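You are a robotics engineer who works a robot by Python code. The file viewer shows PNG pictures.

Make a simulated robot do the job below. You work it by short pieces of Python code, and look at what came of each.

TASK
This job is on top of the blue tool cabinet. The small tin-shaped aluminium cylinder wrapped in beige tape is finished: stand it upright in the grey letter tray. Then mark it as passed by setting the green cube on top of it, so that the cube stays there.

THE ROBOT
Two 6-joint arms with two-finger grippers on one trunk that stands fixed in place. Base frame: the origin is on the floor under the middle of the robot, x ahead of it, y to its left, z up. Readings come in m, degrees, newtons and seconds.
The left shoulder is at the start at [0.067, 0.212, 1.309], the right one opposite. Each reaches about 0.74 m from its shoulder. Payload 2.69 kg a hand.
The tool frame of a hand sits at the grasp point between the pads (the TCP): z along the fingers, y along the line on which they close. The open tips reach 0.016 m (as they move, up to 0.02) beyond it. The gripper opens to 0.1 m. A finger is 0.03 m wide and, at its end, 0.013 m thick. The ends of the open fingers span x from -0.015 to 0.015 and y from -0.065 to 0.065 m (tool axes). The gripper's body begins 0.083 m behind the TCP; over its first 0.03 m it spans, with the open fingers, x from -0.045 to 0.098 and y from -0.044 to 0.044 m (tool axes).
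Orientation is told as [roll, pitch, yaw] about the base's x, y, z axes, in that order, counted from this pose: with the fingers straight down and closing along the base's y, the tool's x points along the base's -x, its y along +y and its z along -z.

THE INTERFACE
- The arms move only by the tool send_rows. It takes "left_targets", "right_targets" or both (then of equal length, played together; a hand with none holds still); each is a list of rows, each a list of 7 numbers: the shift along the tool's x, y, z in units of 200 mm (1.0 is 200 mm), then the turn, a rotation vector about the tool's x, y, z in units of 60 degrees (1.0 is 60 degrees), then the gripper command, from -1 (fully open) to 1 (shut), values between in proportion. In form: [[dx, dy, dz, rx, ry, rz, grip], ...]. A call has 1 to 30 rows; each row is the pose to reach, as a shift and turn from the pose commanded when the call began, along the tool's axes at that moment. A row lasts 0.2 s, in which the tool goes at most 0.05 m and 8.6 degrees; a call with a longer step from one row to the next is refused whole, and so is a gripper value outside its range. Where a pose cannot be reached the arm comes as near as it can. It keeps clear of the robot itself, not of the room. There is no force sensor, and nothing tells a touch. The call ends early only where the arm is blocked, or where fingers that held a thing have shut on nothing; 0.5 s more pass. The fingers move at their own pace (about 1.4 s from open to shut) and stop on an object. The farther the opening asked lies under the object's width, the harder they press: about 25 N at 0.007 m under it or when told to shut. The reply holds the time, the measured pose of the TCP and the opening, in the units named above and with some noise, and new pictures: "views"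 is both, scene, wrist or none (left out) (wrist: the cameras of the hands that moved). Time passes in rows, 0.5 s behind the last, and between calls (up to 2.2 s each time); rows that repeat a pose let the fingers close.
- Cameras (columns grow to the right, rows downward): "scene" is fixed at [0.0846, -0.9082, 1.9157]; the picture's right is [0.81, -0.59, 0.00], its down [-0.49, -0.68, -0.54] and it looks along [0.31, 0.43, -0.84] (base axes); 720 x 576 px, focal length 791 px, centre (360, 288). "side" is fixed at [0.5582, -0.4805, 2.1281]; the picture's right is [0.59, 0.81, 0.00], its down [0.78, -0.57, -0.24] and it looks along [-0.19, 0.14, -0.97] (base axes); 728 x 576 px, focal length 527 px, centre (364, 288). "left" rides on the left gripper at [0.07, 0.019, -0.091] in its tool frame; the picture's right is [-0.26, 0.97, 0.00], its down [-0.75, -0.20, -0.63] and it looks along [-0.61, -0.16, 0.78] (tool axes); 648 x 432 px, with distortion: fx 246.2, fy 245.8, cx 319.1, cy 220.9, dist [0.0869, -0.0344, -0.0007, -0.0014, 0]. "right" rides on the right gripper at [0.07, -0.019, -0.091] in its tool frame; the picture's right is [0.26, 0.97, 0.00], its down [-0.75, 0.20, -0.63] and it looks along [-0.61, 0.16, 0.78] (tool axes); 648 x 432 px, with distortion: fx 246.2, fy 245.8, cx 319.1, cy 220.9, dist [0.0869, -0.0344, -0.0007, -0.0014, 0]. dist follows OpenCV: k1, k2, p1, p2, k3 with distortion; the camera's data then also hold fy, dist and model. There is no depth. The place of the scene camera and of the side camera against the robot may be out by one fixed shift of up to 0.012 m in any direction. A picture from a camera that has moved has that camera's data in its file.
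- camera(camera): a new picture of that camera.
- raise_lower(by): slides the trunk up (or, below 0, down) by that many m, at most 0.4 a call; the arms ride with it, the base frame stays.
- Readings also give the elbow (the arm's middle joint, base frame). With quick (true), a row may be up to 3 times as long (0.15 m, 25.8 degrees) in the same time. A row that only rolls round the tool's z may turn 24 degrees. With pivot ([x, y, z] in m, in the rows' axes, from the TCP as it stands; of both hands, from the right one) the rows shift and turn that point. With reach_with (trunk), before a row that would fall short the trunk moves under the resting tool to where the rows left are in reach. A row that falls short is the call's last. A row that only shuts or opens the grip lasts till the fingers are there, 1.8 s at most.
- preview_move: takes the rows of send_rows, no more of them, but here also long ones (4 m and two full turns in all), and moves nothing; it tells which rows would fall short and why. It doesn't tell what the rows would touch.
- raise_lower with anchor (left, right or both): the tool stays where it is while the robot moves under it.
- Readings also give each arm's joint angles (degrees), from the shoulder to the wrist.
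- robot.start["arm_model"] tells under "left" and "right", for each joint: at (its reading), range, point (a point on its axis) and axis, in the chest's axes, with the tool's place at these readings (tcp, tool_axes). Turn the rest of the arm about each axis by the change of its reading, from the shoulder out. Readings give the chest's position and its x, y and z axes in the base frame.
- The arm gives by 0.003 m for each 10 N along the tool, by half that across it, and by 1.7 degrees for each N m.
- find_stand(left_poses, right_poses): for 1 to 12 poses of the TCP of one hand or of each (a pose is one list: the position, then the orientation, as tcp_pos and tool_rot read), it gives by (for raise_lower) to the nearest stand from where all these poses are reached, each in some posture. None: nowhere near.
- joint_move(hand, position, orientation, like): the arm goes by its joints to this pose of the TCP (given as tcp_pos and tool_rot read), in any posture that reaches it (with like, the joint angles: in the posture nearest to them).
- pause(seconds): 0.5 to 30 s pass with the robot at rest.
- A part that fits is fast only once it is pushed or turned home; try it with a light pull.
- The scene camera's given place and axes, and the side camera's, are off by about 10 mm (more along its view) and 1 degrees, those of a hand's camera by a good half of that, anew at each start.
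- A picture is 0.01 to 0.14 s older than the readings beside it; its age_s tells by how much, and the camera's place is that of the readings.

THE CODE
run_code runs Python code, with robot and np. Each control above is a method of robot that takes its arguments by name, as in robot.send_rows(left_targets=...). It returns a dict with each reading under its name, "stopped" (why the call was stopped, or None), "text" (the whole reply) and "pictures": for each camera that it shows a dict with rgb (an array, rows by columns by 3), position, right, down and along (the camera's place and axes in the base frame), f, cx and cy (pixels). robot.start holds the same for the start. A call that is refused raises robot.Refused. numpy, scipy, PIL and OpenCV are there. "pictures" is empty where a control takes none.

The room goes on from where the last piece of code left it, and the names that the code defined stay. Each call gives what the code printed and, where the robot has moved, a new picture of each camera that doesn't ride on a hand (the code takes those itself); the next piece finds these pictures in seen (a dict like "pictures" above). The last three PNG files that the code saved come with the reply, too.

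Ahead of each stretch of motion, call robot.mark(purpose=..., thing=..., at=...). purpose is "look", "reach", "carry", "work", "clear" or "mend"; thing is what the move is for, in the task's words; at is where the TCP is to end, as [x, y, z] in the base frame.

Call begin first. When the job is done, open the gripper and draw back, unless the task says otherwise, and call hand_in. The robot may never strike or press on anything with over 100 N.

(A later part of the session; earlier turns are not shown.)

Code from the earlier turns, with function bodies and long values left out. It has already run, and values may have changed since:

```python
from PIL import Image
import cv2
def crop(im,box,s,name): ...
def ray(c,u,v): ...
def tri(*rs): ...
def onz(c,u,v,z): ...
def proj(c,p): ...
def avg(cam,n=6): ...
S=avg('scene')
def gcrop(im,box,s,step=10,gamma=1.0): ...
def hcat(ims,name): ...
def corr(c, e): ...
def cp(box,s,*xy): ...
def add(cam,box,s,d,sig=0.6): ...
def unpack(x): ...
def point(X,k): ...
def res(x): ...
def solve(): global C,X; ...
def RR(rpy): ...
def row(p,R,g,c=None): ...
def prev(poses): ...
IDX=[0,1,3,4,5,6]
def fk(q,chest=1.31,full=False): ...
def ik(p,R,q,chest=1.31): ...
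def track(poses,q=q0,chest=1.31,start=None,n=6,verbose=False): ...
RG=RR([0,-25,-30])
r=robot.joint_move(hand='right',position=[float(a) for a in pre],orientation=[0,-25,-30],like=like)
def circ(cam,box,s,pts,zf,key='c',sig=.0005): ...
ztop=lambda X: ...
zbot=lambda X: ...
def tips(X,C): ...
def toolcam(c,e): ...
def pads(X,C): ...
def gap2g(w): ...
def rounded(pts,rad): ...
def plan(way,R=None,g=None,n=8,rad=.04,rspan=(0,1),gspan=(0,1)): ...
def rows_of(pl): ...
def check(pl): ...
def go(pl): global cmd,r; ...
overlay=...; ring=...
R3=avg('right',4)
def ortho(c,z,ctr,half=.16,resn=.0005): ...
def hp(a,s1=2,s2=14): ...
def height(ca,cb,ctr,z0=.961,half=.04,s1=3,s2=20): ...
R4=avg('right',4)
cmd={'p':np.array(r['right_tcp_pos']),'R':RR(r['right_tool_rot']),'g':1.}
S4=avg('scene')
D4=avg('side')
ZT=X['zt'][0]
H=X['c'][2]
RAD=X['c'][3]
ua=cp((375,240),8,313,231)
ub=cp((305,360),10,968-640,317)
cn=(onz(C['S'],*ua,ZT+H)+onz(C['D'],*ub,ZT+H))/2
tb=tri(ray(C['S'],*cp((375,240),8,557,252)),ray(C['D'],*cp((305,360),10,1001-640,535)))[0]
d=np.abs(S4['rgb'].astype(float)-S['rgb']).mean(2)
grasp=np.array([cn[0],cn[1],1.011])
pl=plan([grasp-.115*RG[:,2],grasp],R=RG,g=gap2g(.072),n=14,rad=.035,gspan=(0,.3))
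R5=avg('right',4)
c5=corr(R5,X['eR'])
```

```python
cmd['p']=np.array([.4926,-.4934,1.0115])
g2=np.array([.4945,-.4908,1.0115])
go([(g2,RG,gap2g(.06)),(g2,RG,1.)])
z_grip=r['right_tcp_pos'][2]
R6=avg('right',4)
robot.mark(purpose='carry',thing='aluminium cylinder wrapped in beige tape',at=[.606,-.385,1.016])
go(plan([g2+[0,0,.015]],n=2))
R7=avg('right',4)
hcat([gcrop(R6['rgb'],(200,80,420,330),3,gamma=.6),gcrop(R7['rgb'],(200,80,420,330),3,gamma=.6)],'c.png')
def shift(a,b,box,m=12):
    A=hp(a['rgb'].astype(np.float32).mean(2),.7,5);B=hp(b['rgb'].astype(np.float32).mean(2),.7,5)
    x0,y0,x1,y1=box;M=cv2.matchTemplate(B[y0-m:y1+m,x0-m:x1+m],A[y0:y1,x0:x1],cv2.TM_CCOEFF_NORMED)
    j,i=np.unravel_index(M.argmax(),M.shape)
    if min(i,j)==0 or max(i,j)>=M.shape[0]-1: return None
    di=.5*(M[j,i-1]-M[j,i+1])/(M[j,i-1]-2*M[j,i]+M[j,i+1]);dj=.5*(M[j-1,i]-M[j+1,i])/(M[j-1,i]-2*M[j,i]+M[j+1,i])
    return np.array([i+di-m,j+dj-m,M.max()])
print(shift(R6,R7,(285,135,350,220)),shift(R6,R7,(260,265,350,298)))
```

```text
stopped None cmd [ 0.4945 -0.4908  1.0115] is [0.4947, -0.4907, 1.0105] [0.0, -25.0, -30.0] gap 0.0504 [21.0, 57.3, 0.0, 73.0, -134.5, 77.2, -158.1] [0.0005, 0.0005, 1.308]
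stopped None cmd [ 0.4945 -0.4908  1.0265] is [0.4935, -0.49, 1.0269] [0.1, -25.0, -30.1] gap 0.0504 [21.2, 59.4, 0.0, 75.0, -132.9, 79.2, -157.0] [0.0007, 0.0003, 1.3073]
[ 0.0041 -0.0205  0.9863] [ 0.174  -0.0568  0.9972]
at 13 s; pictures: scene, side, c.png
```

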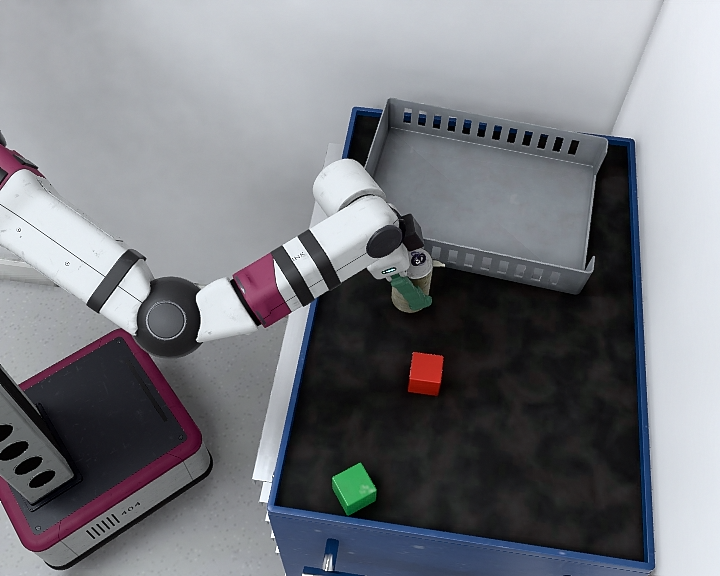

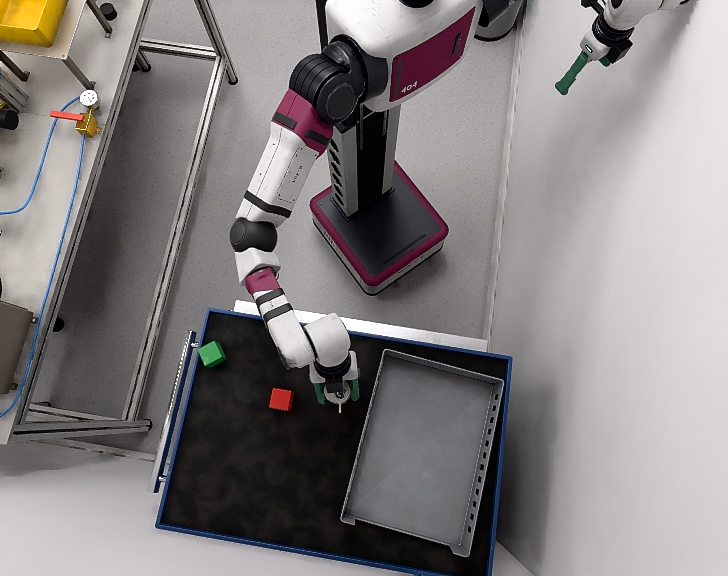

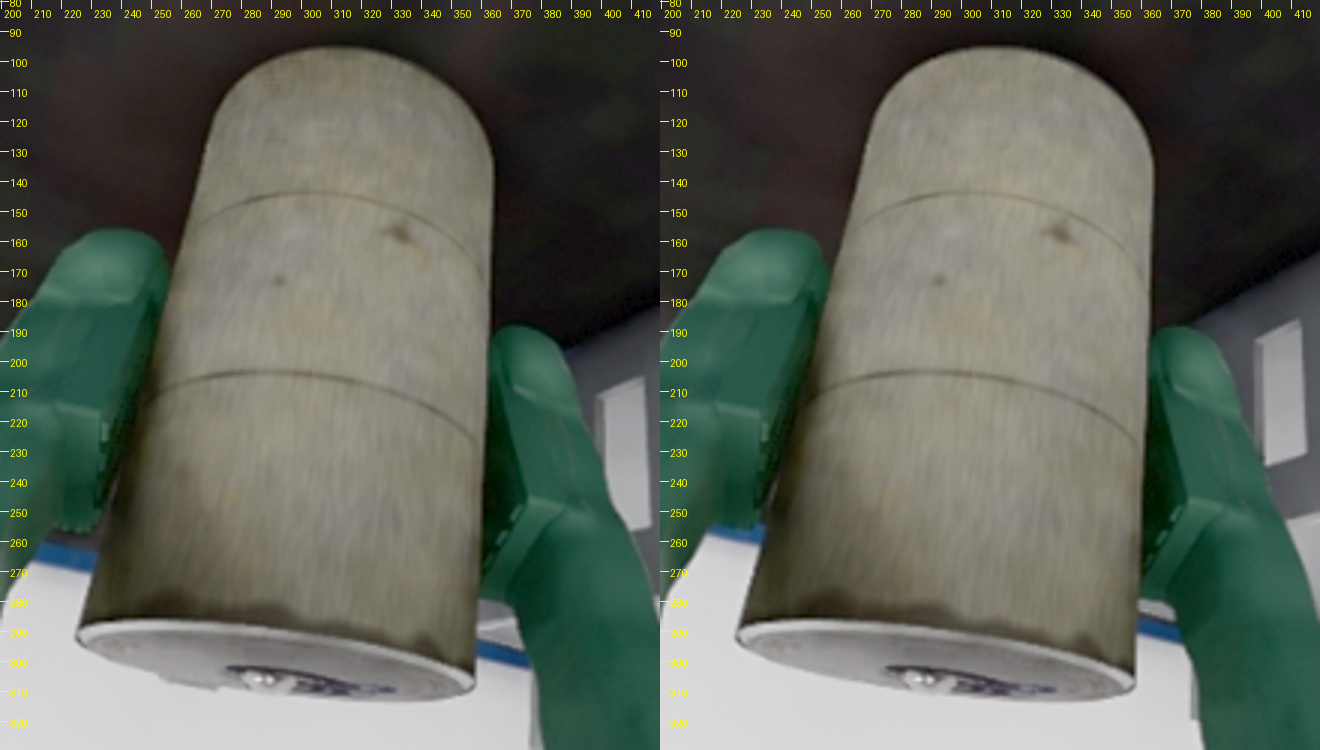

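```python
place=np.array([.606,-.385,1.0155])
pl=plan([[*g2[:2],1.103],[*place[:2],1.103],place+[0,0,.012]],n=14,rad=[.035,.04])
t=check(pl)
for x in pl: print(x[0],'to wall %.3f'%((x[0][:2]-X['T0'])@[.779,.627]),'bottom %.3f'%(x[0][2]-.053))
if 'every row' in t:
    robot.mark(purpose='carry',thing='aluminium cylinder wrapped in beige tape',at=[float(a) for a in place])
    go(pl)
    R8=avg('right',4)
    print(shift(R6,R8,(285,135,350,220)),shift(R6,R8,(260,265,350,298)))
    overlay(R8,[],'c.png')
```

```text
max step 0.030862011967314383 0.0
every row is in reach
[ 0.4945 -0.4908  1.03  ] to wall -0.070 bottom 0.977
[ 0.4945 -0.4908  1.0402] to wall -0.070 bottom 0.987
[ 0.4945 -0.4908  1.0568] to wall -0.070 bottom 1.004
[ 0.4952 -0.4901  1.0787] to wall -0.069 bottom 1.026
[ 0.506  -0.4799  1.0992] to wall -0.054 bottom 1.046
[ 0.5268 -0.4601  1.103 ] to wall -0.025 bottom 1.050
[ 0.5492 -0.4389  1.103 ] to wall 0.006 bottom 1.050
[ 0.5716 -0.4177  1.103 ] to wall 0.036 bottom 1.050
[ 0.5924 -0.3979  1.0989] to wall 0.065 bottom 1.046
[ 0.6044 -0.3865  1.0795] to wall 0.081 bottom 1.027
[ 0.606  -0.385   1.0578] to wall 0.084 bottom 1.005
[ 0.606  -0.385   1.0412] to wall 0.084 bottom 0.988
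[ 0.606 -0.385  1.031] to wall 0.084 bottom 0.978
[ 0.606  -0.385   1.0275] to wall 0.084 bottom 0.975
stopped None cmd [ 0.606  -0.385   1.0275] is [0.6043, -0.3847, 1.0265] [0.1, -25.0, -30.1] gap 0.0504 [44.1, 37.6, 0.0, 58.9, -157.2, 83.8, -156.9] [0.0001, -0.0011, 1.3074]
[-0.0392  0.0205  0.9741] [ 0.1891 -0.0623  0.9935]
at 16 s; pictures: scene, side, c.png
```

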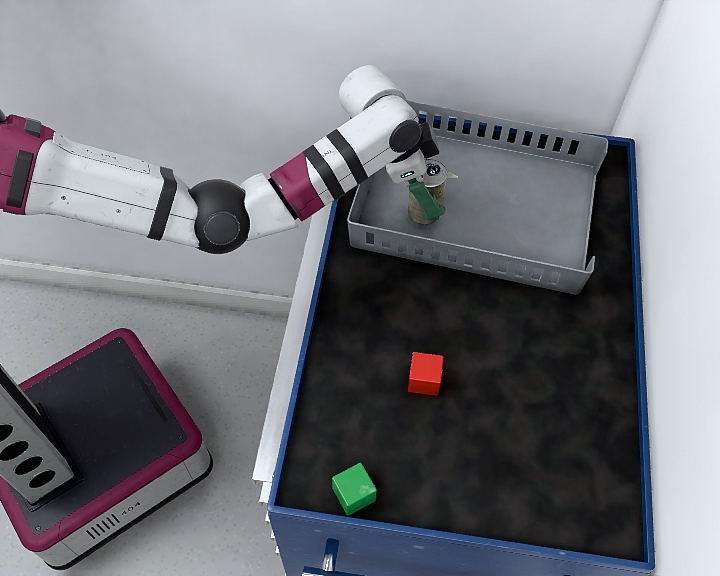

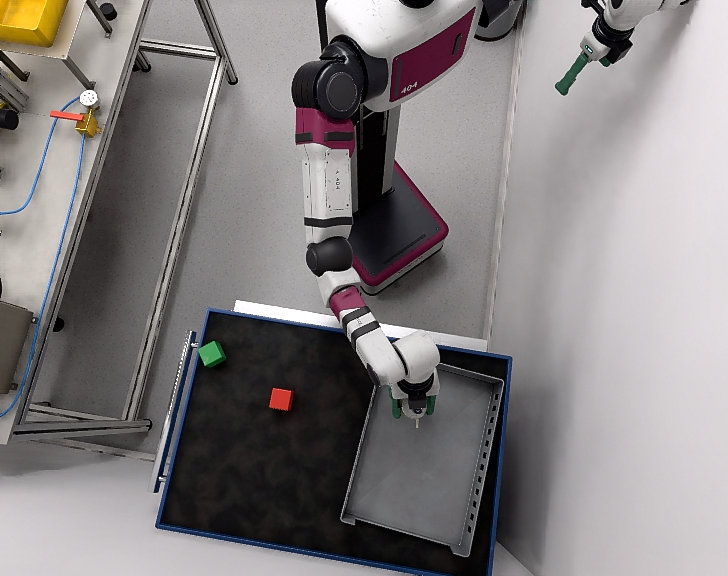

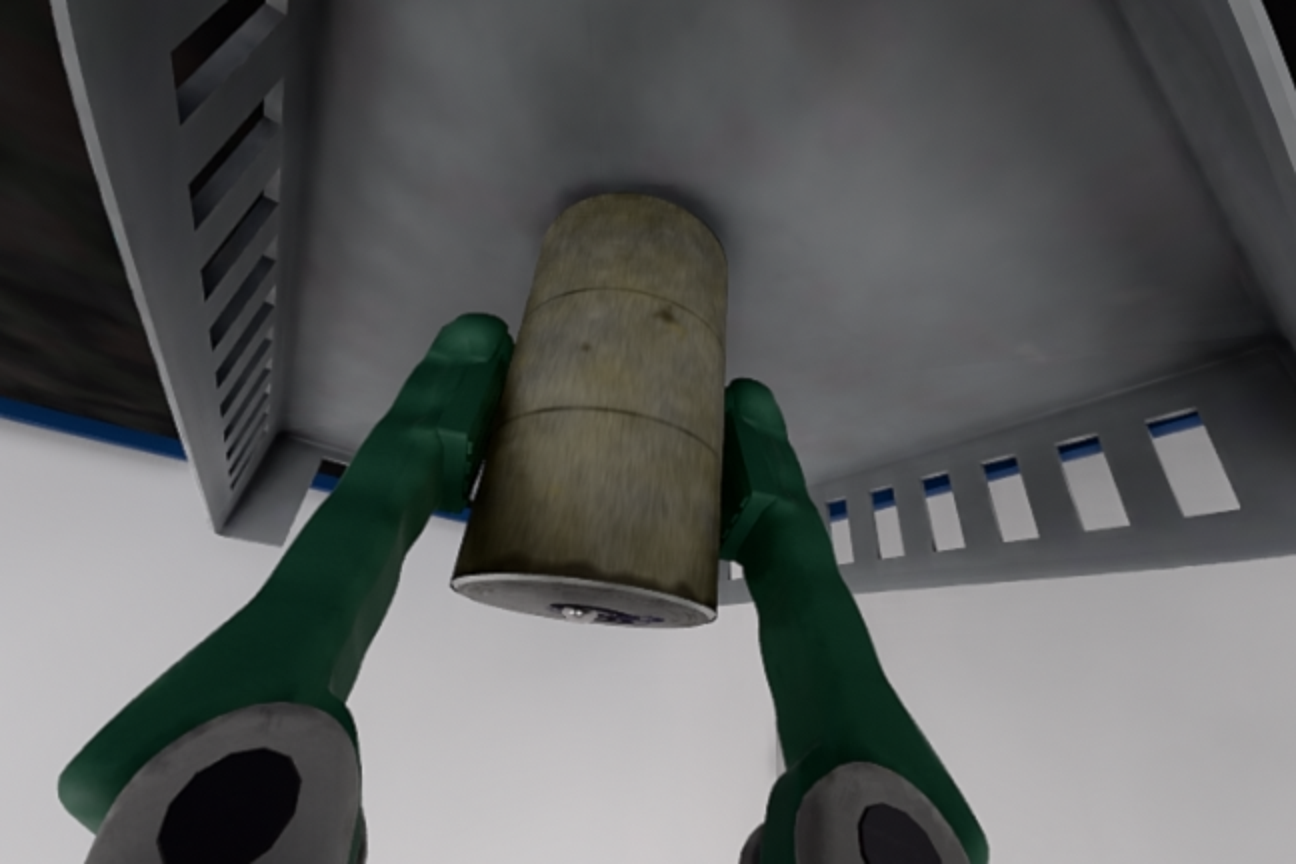

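```python
go(plan([[.606,-.385,1.0153]],n=3))
R9=avg('right',6)
print(shift(R6,R9,(285,135,350,220)),shift(R6,R9,(260,265,350,298)))
hcat([gcrop(R9['rgb'],(215,270,370,325),9,gamma=.8)],'a.png')
hcat([gcrop(R5['rgb'],(225,270,380,325),9,gamma=.8)],'b.png')
overlay(R9,[],'c.png')
```

```text
stopped None cmd [ 0.606  -0.385   1.0153] is [0.6046, -0.3859, 1.0138] [0.2, -25.0, -30.1] gap 0.0504 [43.5, 37.0, 0.0, 57.7, -157.6, 82.0, -157.1] [0.0003, -0.0011, 1.3074]
[-0.0112 -0.0032  0.9771] [ 0.2357 -0.0823  0.9934]
at 18 s; pictures: scene, side, a.png, b.png, c.png
```

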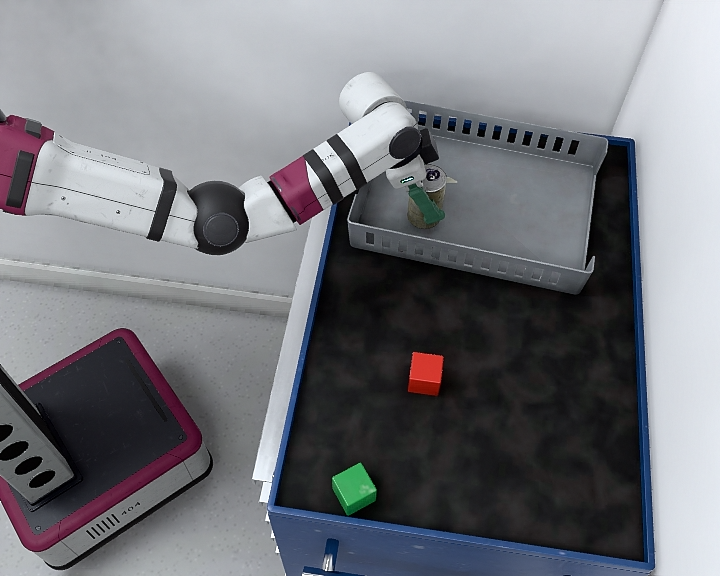

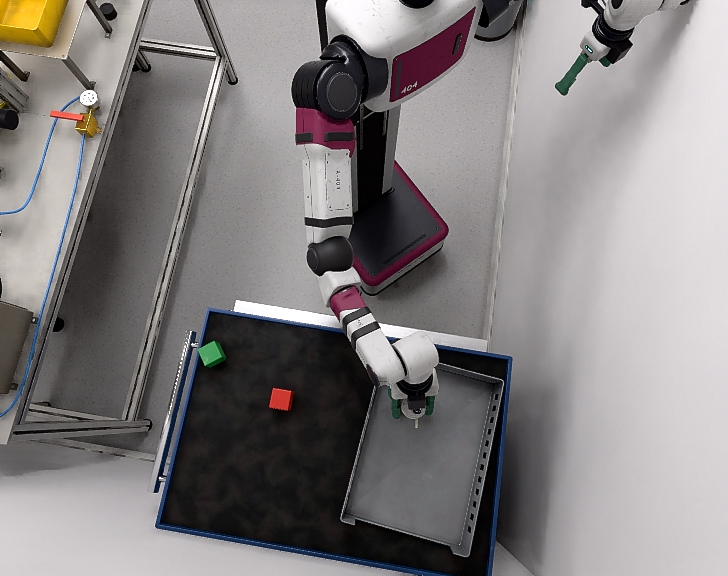

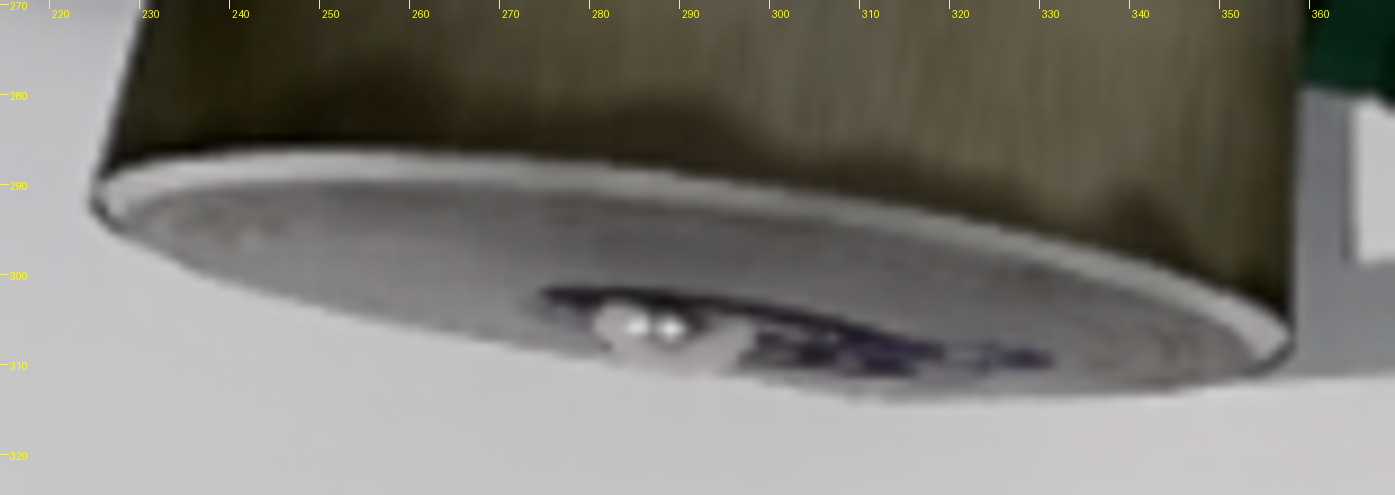

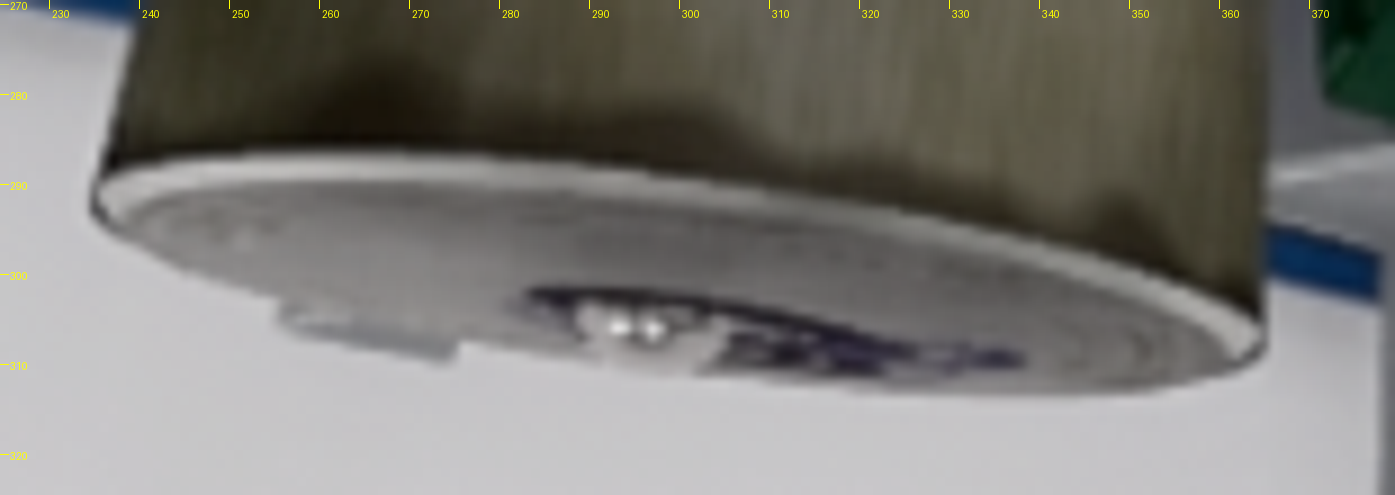

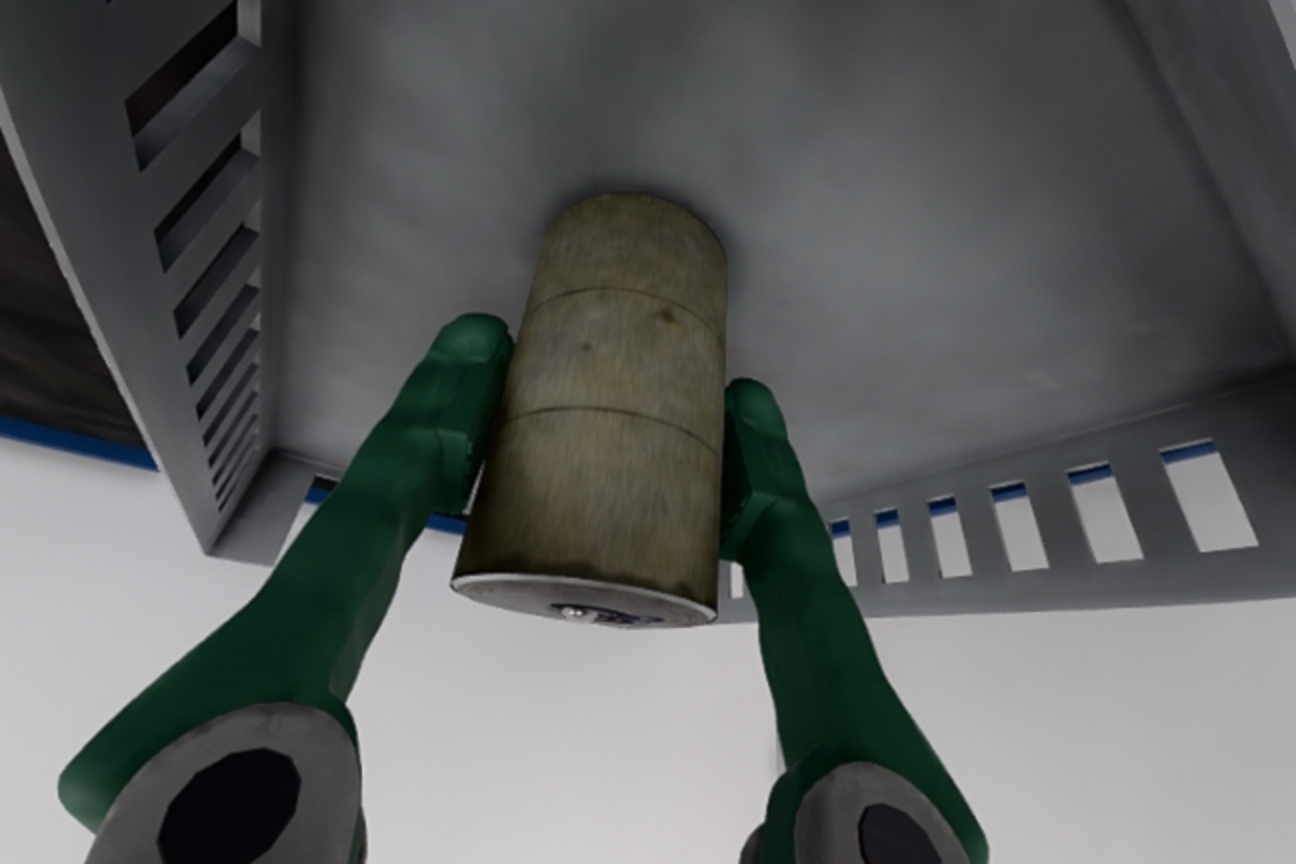

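```python
cmd['p']=np.array([.6047,-.3855,1.0140])
gy=np.degrees(X['g'][2])-135
RC=RR([0,-20,gy]);xf=np.array([np.cos(np.radians(gy)),np.sin(np.radians(gy)),0])
gg=np.array([*X['g'][:2],ZT+.032])-.004*xf
gpre=gg-.06*RC[:,2]
print(gy,gg,gpre)
pl=plan([cmd['p']-.11*RG[:,2],gg+[.035,.045,.085],gpre],R=RC,g=gap2g(.06),n=19,rad=[.035,.04],rspan=(.3,.97),gspan=(.5,.9))
check(pl)
q=np.array(r['right_joint angles'])[IDX]
for x in pl:
    q,e=ik(x[0],x[1],q,1.3074);print(x[0],q.round(0),'%.4f'%e)
```

```text
-97.12240997737021 [ 0.2679 -0.6605  0.9903] [ 0.2705 -0.6402  1.0467]
max step 0.04221288201642264 6.759831528866822
every row is in reach
[ 0.6034 -0.3848  1.0172] [  44.   37.   58. -158.   82. -157.] 0.0000
[ 0.5996 -0.3826  1.0266] [  43.   38.   61. -157.   85. -156.] 0.0000
[ 0.5934 -0.379   1.0419] [  43.   39.   65. -156.   89. -155.] 0.0000
[ 0.585  -0.3741  1.0628] [  43.   40.   70. -155.   94. -153.] 0.0000
[ 0.5742 -0.3684  1.0887] [  43.   42.   76. -153.   99. -151.] 0.0000
[ 0.5518 -0.3759  1.1095] [  42.   46.   82. -149.  104. -148.] 0.0000
[ 0.5246 -0.4009  1.1078] [  37.   52.   86. -143.  104. -144.] 0.0000
[ 0.496  -0.4285  1.1037] [  31.   58.   89. -138.  102. -138.] 0.0000
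[ 0.4663 -0.4573  1.0993] [  25.   65.   91. -132.   98. -133.] 0.0000
[ 0.4361 -0.4865  1.0949] [  18.   72.   91. -126.   94. -127.] 0.0000
[ 0.4064 -0.5153  1.0905] [  11.   79.   91. -120.   88. -121.] 0.0000
[ 0.3779 -0.5429  1.0863] [   3.   85.   89. -114.   82. -116.] 0.0000
[ 0.3513 -0.5686  1.0824] [  -5.   91.   86. -108.   75. -112.] 0.0000
[ 0.3275 -0.5917  1.0788] [ -13.   96.   83. -103.   70. -109.] 0.0000
[ 0.3071 -0.6105  1.0723] [ -19.   98.   79.  -99.   66. -107.] 0.0000
[ 0.2909 -0.6242  1.0632] [ -21.   97.   76.  -98.   66. -105.] 0.0000
[ 0.2795 -0.6333  1.0546] [ -21.   95.   74.  -99.   67. -103.] 0.0000
[ 0.2727 -0.6384  1.0487] [ -20.   94.   72. -100.   68. -102.] 0.0000
[ 0.2705 -0.6402  1.0467] [ -19.   93.   72. -101.   69. -101.] 0.0000
at 18 s; pictures: scene, side
```

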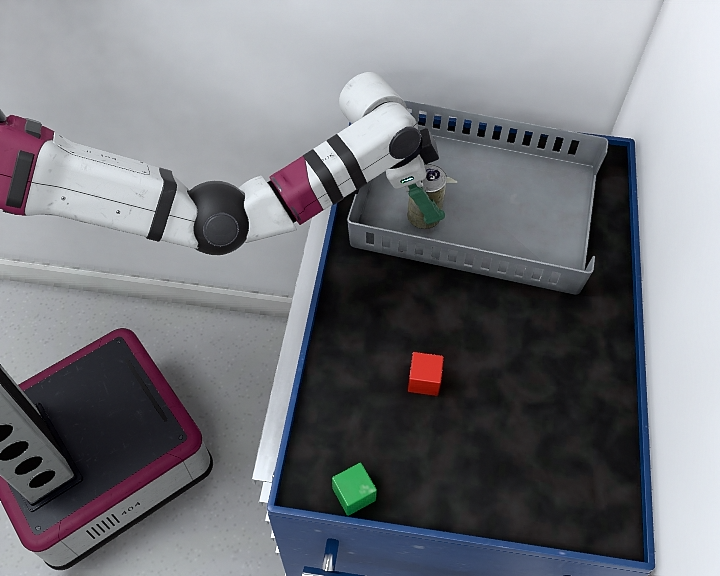

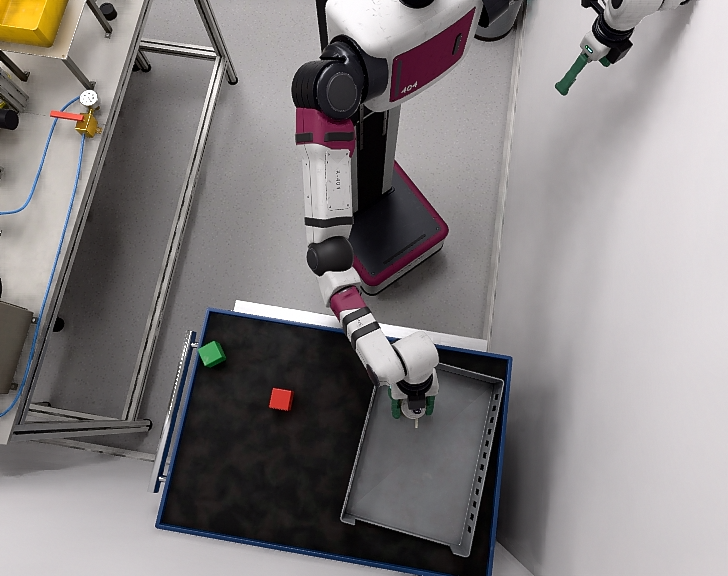

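```python
robot.mark(purpose='clear',thing='aluminium cylinder wrapped in beige tape',at=[float(a) for a in cmd['p']])
go([(cmd['p'],cmd['R'],gap2g(.076))])
R10=avg('right',4)
s1=shift(R9,R10,(285,135,350,220));s2=shift(R9,R10,(260,265,350,298));print(s1,s2)
if s2 is not None and np.abs(s2[:2]).max()<7 and r['right_finger_gap']>.07:
    pl=plan([cmd['p']-.11*RG[:,2],gg+[.035,.045,.085],gpre],R=RC,g=gap2g(.06),n=19,rad=[.035,.04],rspan=(.3,.97),gspan=(.5,.7))
    robot.mark(purpose='reach',thing='green cube',at=[float(a) for a in gg])
    go(pl)
    R11=avg('right',4);c11=corr(R11,X['eR'])
    def cube_curves(c,ctr,yaw,zb,s=.0395):
        a=np.radians(yaw)+np.pi/4+np.arange(5)*np.pi/2
        b=np.stack([ctr[0]+s/2**.5*np.cos(a),ctr[1]+s/2**.5*np.sin(a),zb+0*a],1);t=b+[0,0,s]
        return [proj(c,b),proj(c,t)]+[proj(c,np.array([b[i],t[i]])) for i in range(4)]
    overlay(c11,cube_curves(c11,X['g'],gy,ZT),'c.png')
    S11=avg('scene');D11=avg('side')
    hcat([gcrop(S11['rgb'],(395,150,470,240),8),gcrop(D11['rgb'],(380,375,450,445),10)],'a.png')
```

```text
stopped None cmd [ 0.6047 -0.3855  1.014 ] is [0.6041, -0.3843, 1.0159] [0.2, -25.0, -30.1] gap 0.0756 [43.6, 37.0, 0.0, 57.5, -157.6, 82.0, -157.2] [0.0007, 0.0005, 1.3076]
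[-0.0773 -3.5563  0.8757] [ 1.1449 -6.2749  0.9704]
stopped None cmd [ 0.2705 -0.6402  1.0467] is [0.2705, -0.6399, 1.0454] [0.1, -19.9, -97.3] gap 0.0614 [-19.9, 93.2, 0.0, 71.9, -100.2, 68.1, -100.9] [0.0003, 0.0007, 1.3076]
at 24 s; pictures: scene, side, c.png, a.png
```

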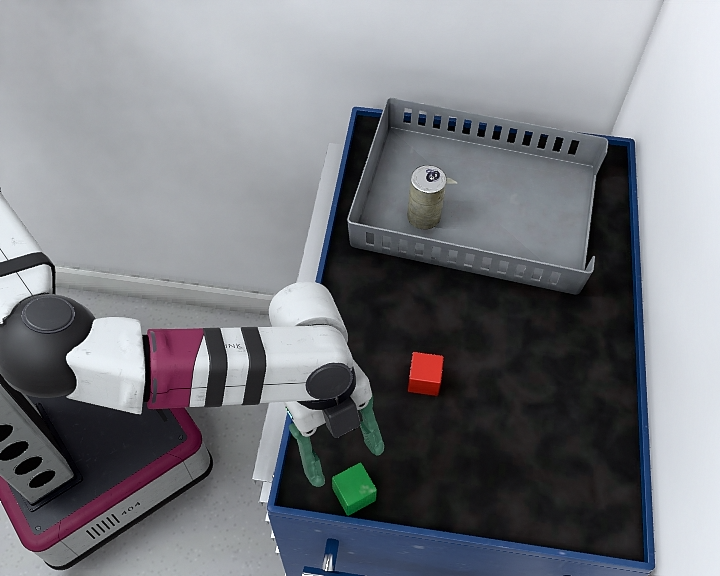

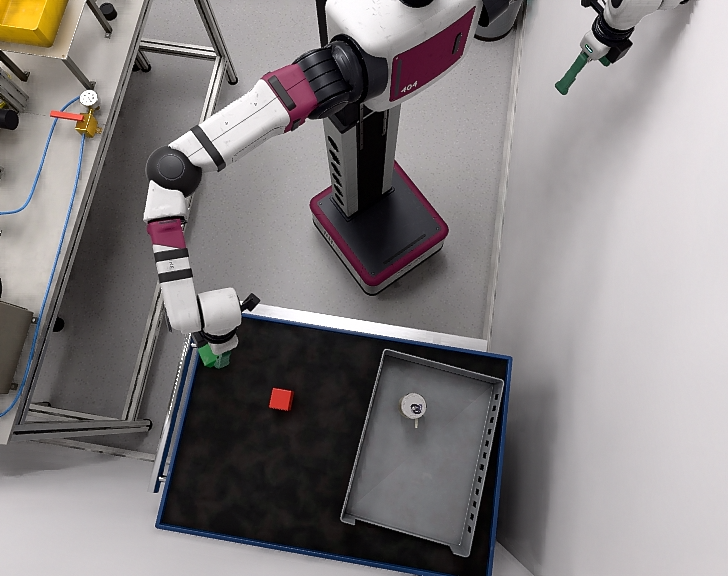

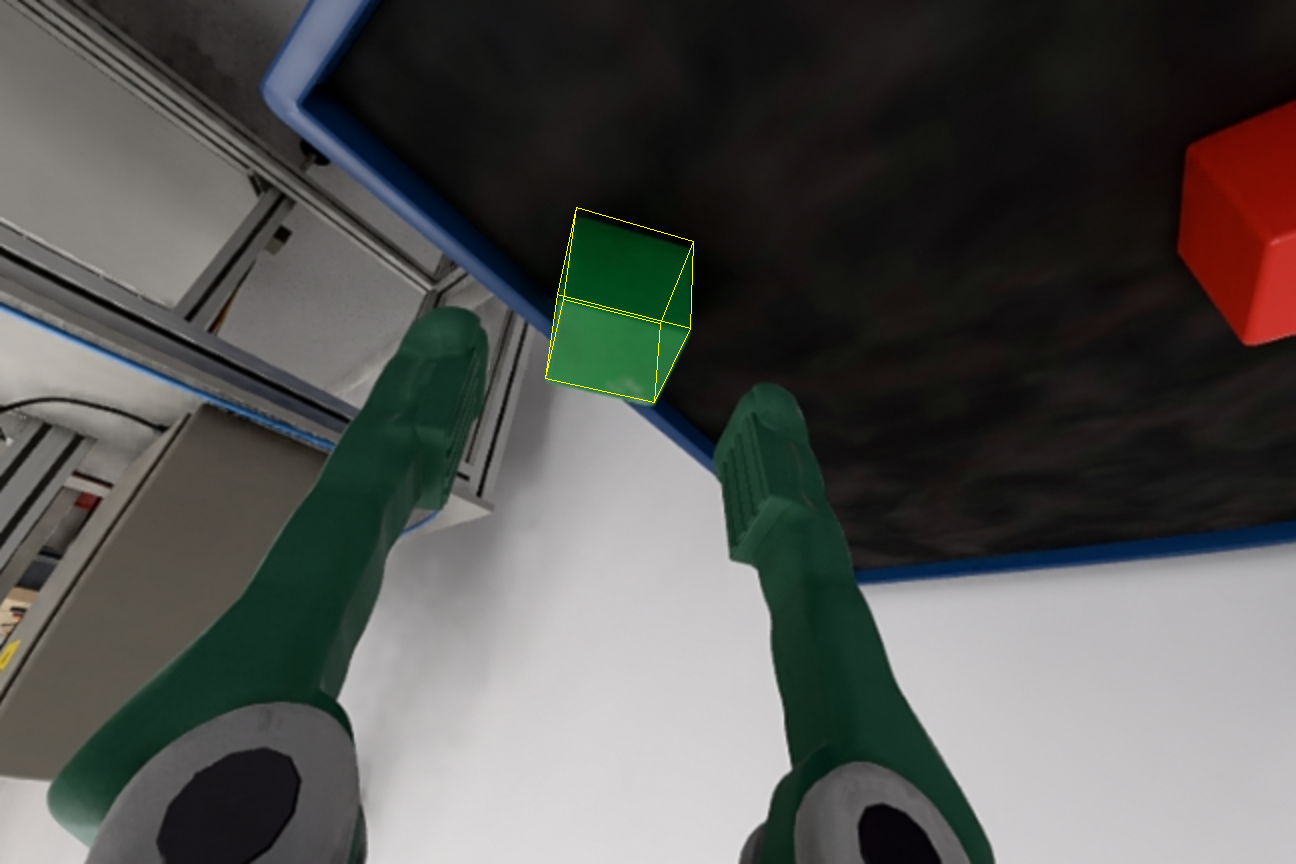

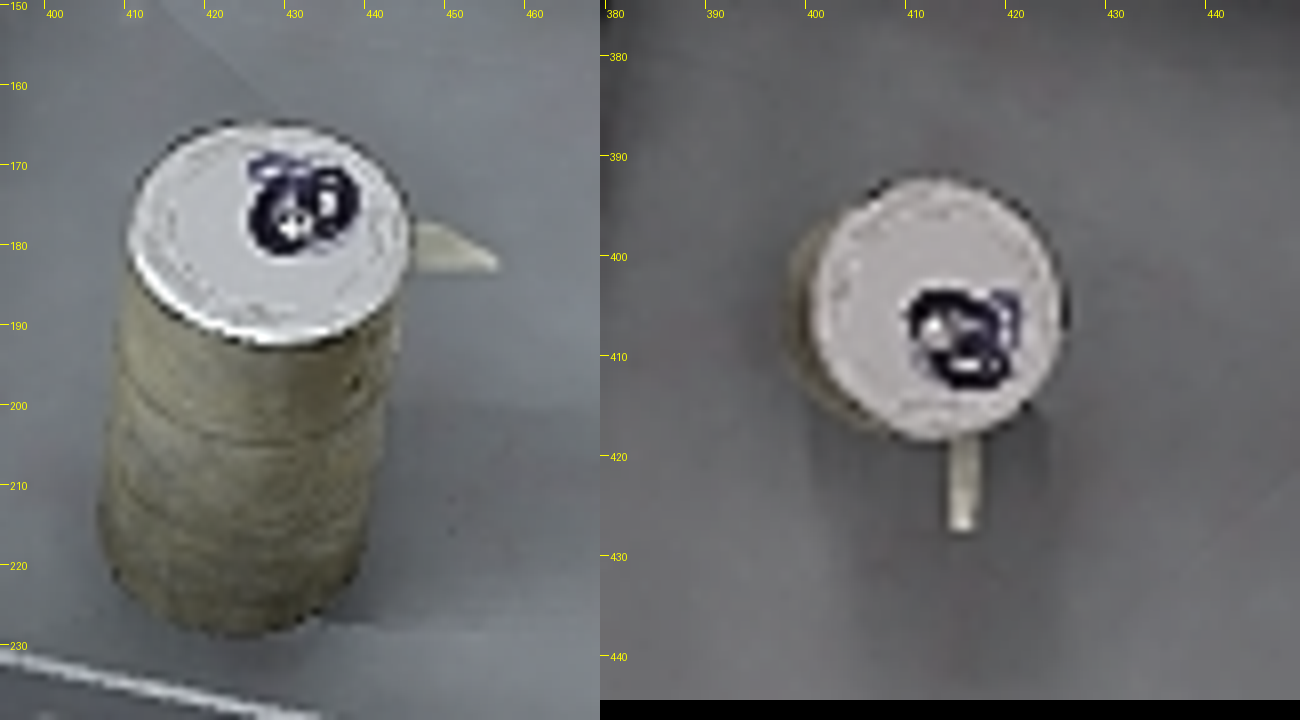

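```python
hcat([gcrop(R11['rgb'],(255,90,365,215),8,gamma=.6)],'a.png')
ua=cp((395,150),8,269,233);ub=cp((380,375),10,936-600,308)
print(tri(ray(C['S'],*ua),ray(C['D'],*ub)))
print('bump',tri(ray(C['S'],*cp((395,150),8,293,224)),ray(C['D'],*cp((380,375),10,338,326))))
c10=corr(R10,X['eR'])
ct=tri(ray(C['S'],*ua),ray(C['D'],*ub))[0]
overlay(c10,[ring(c10,ct,RAD),ring(c10,ct-[0,0,H],RAD)],'c.png')
print('bg shift on release',shift(R9,R10,(520,200,632,290)),shift(R9,R10,(60,30,140,200)))
for uv,z in [((574,214),ZT),((694,247),ZT),((556,298),ZT+.0395),((691,332),ZT+.0395),((544,382),ZT+.0395),((655,406),ZT+.0395)]:
    print(onz(c11,*cp((0,0),2,*uv),z))
print([point(X,'g%dt'%i) for i in range(4)])
```

```text
(array([ 0.6048, -0.3859,  1.05  ]), [0.0002840932470821721, 0.000284093247082267])
bump (array([ 0.6079, -0.3881,  1.0525]), [2.212603429702673e-08, 2.2126034321122184e-08])
bg shift on release [-1.1573 -0.5858  0.9674] [2.1158 0.24   0.9337]
[ 0.2494 -0.6448  0.9583]
[ 0.2901 -0.6495  0.9583]
[ 0.2499 -0.6437  0.9978]
[ 0.2901 -0.6489  0.9978]
[ 0.2447 -0.6836  0.9978]
[ 0.2852 -0.6887  0.9978]
[array([ 0.2895, -0.6474,  0.9978]), array([ 0.2846, -0.6865,  0.9978]), array([ 0.2454, -0.6817,  0.9978]), array([ 0.2503, -0.6425,  0.9978])]
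at 24 s; pictures: a.png, c.png
```

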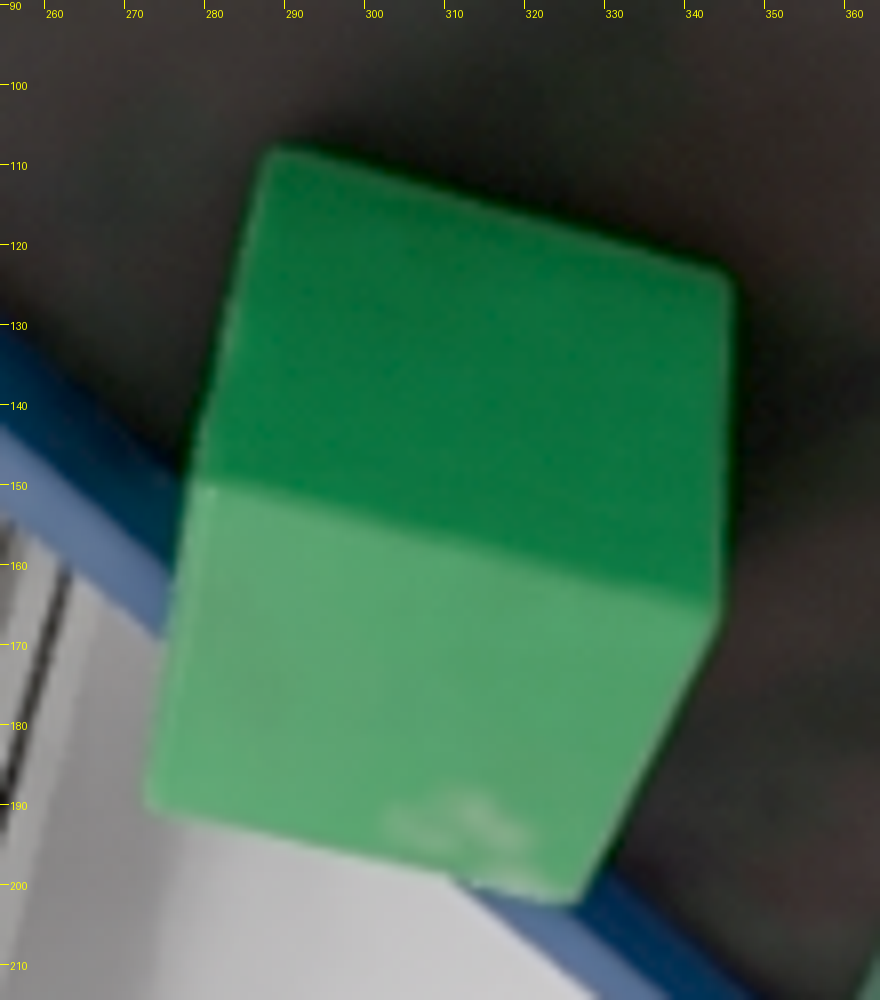

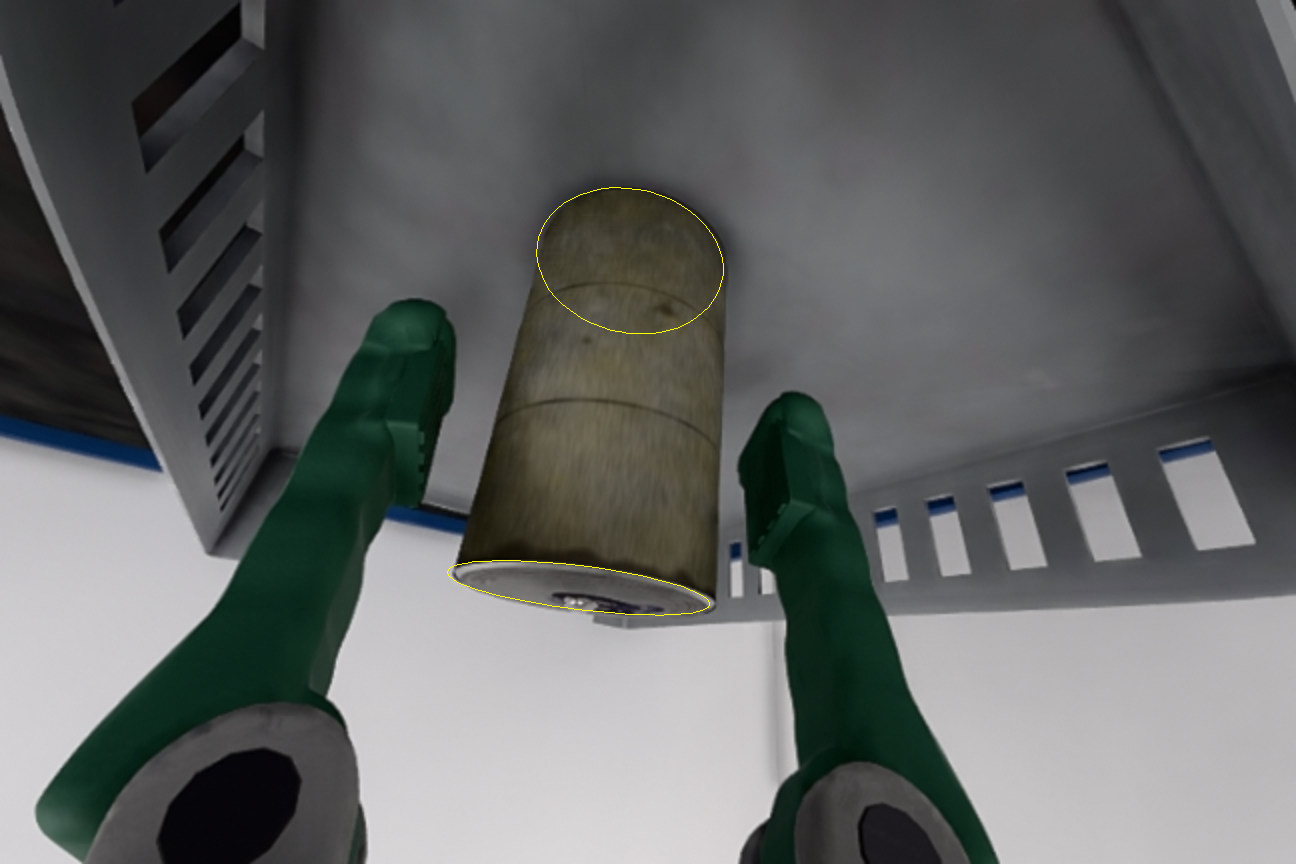

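```python
cmd['p']=np.array([.2705,-.6400,1.046])
gg=np.array([.2680,-.6615,.9905])
robot.mark(purpose='reach',thing='green cube',at=[float(a) for a in gg])
go(plan([gg],n=5))
R12=avg('right',4)
if r['stopped'] is None and np.linalg.norm(np.array(r['right_tcp_pos'])-gg)<.004:
    go([(cmd['p'],cmd['R'],1.)])
R13=avg('right',4);r13=r;c13=corr(R13,X['eR'])
overlay(c13,cube_curves(c13,[.2675,-.6655],gy,ZT,.04),'c.png')
hcat([gcrop(R12['rgb'],(200,130,420,300),3,gamma=.6),gcrop(R13['rgb'],(200,130,420,300),3,gamma=.6)],'a.png')
```

```text
stopped None cmd [ 0.268  -0.6615  0.9905] is [0.267, -0.6611, 0.9918] [0.1, -19.7, -97.4] gap 0.0614 [-10.7, 80.6, 0.0, 62.0, -112.4, 69.2, -108.7] [0.0003, 0.0006, 1.3076]
stopped None cmd [ 0.268  -0.6615  0.9905] is [0.2665, -0.6611, 0.9917] [0.3, -19.8, -97.3] gap 0.04 [-10.8, 80.6, 0.0, 62.1, -112.4, 69.1, -108.7] [0.0006, 0.0002, 1.3083]
at 26 s; pictures: scene, side, c.png, a.png
```

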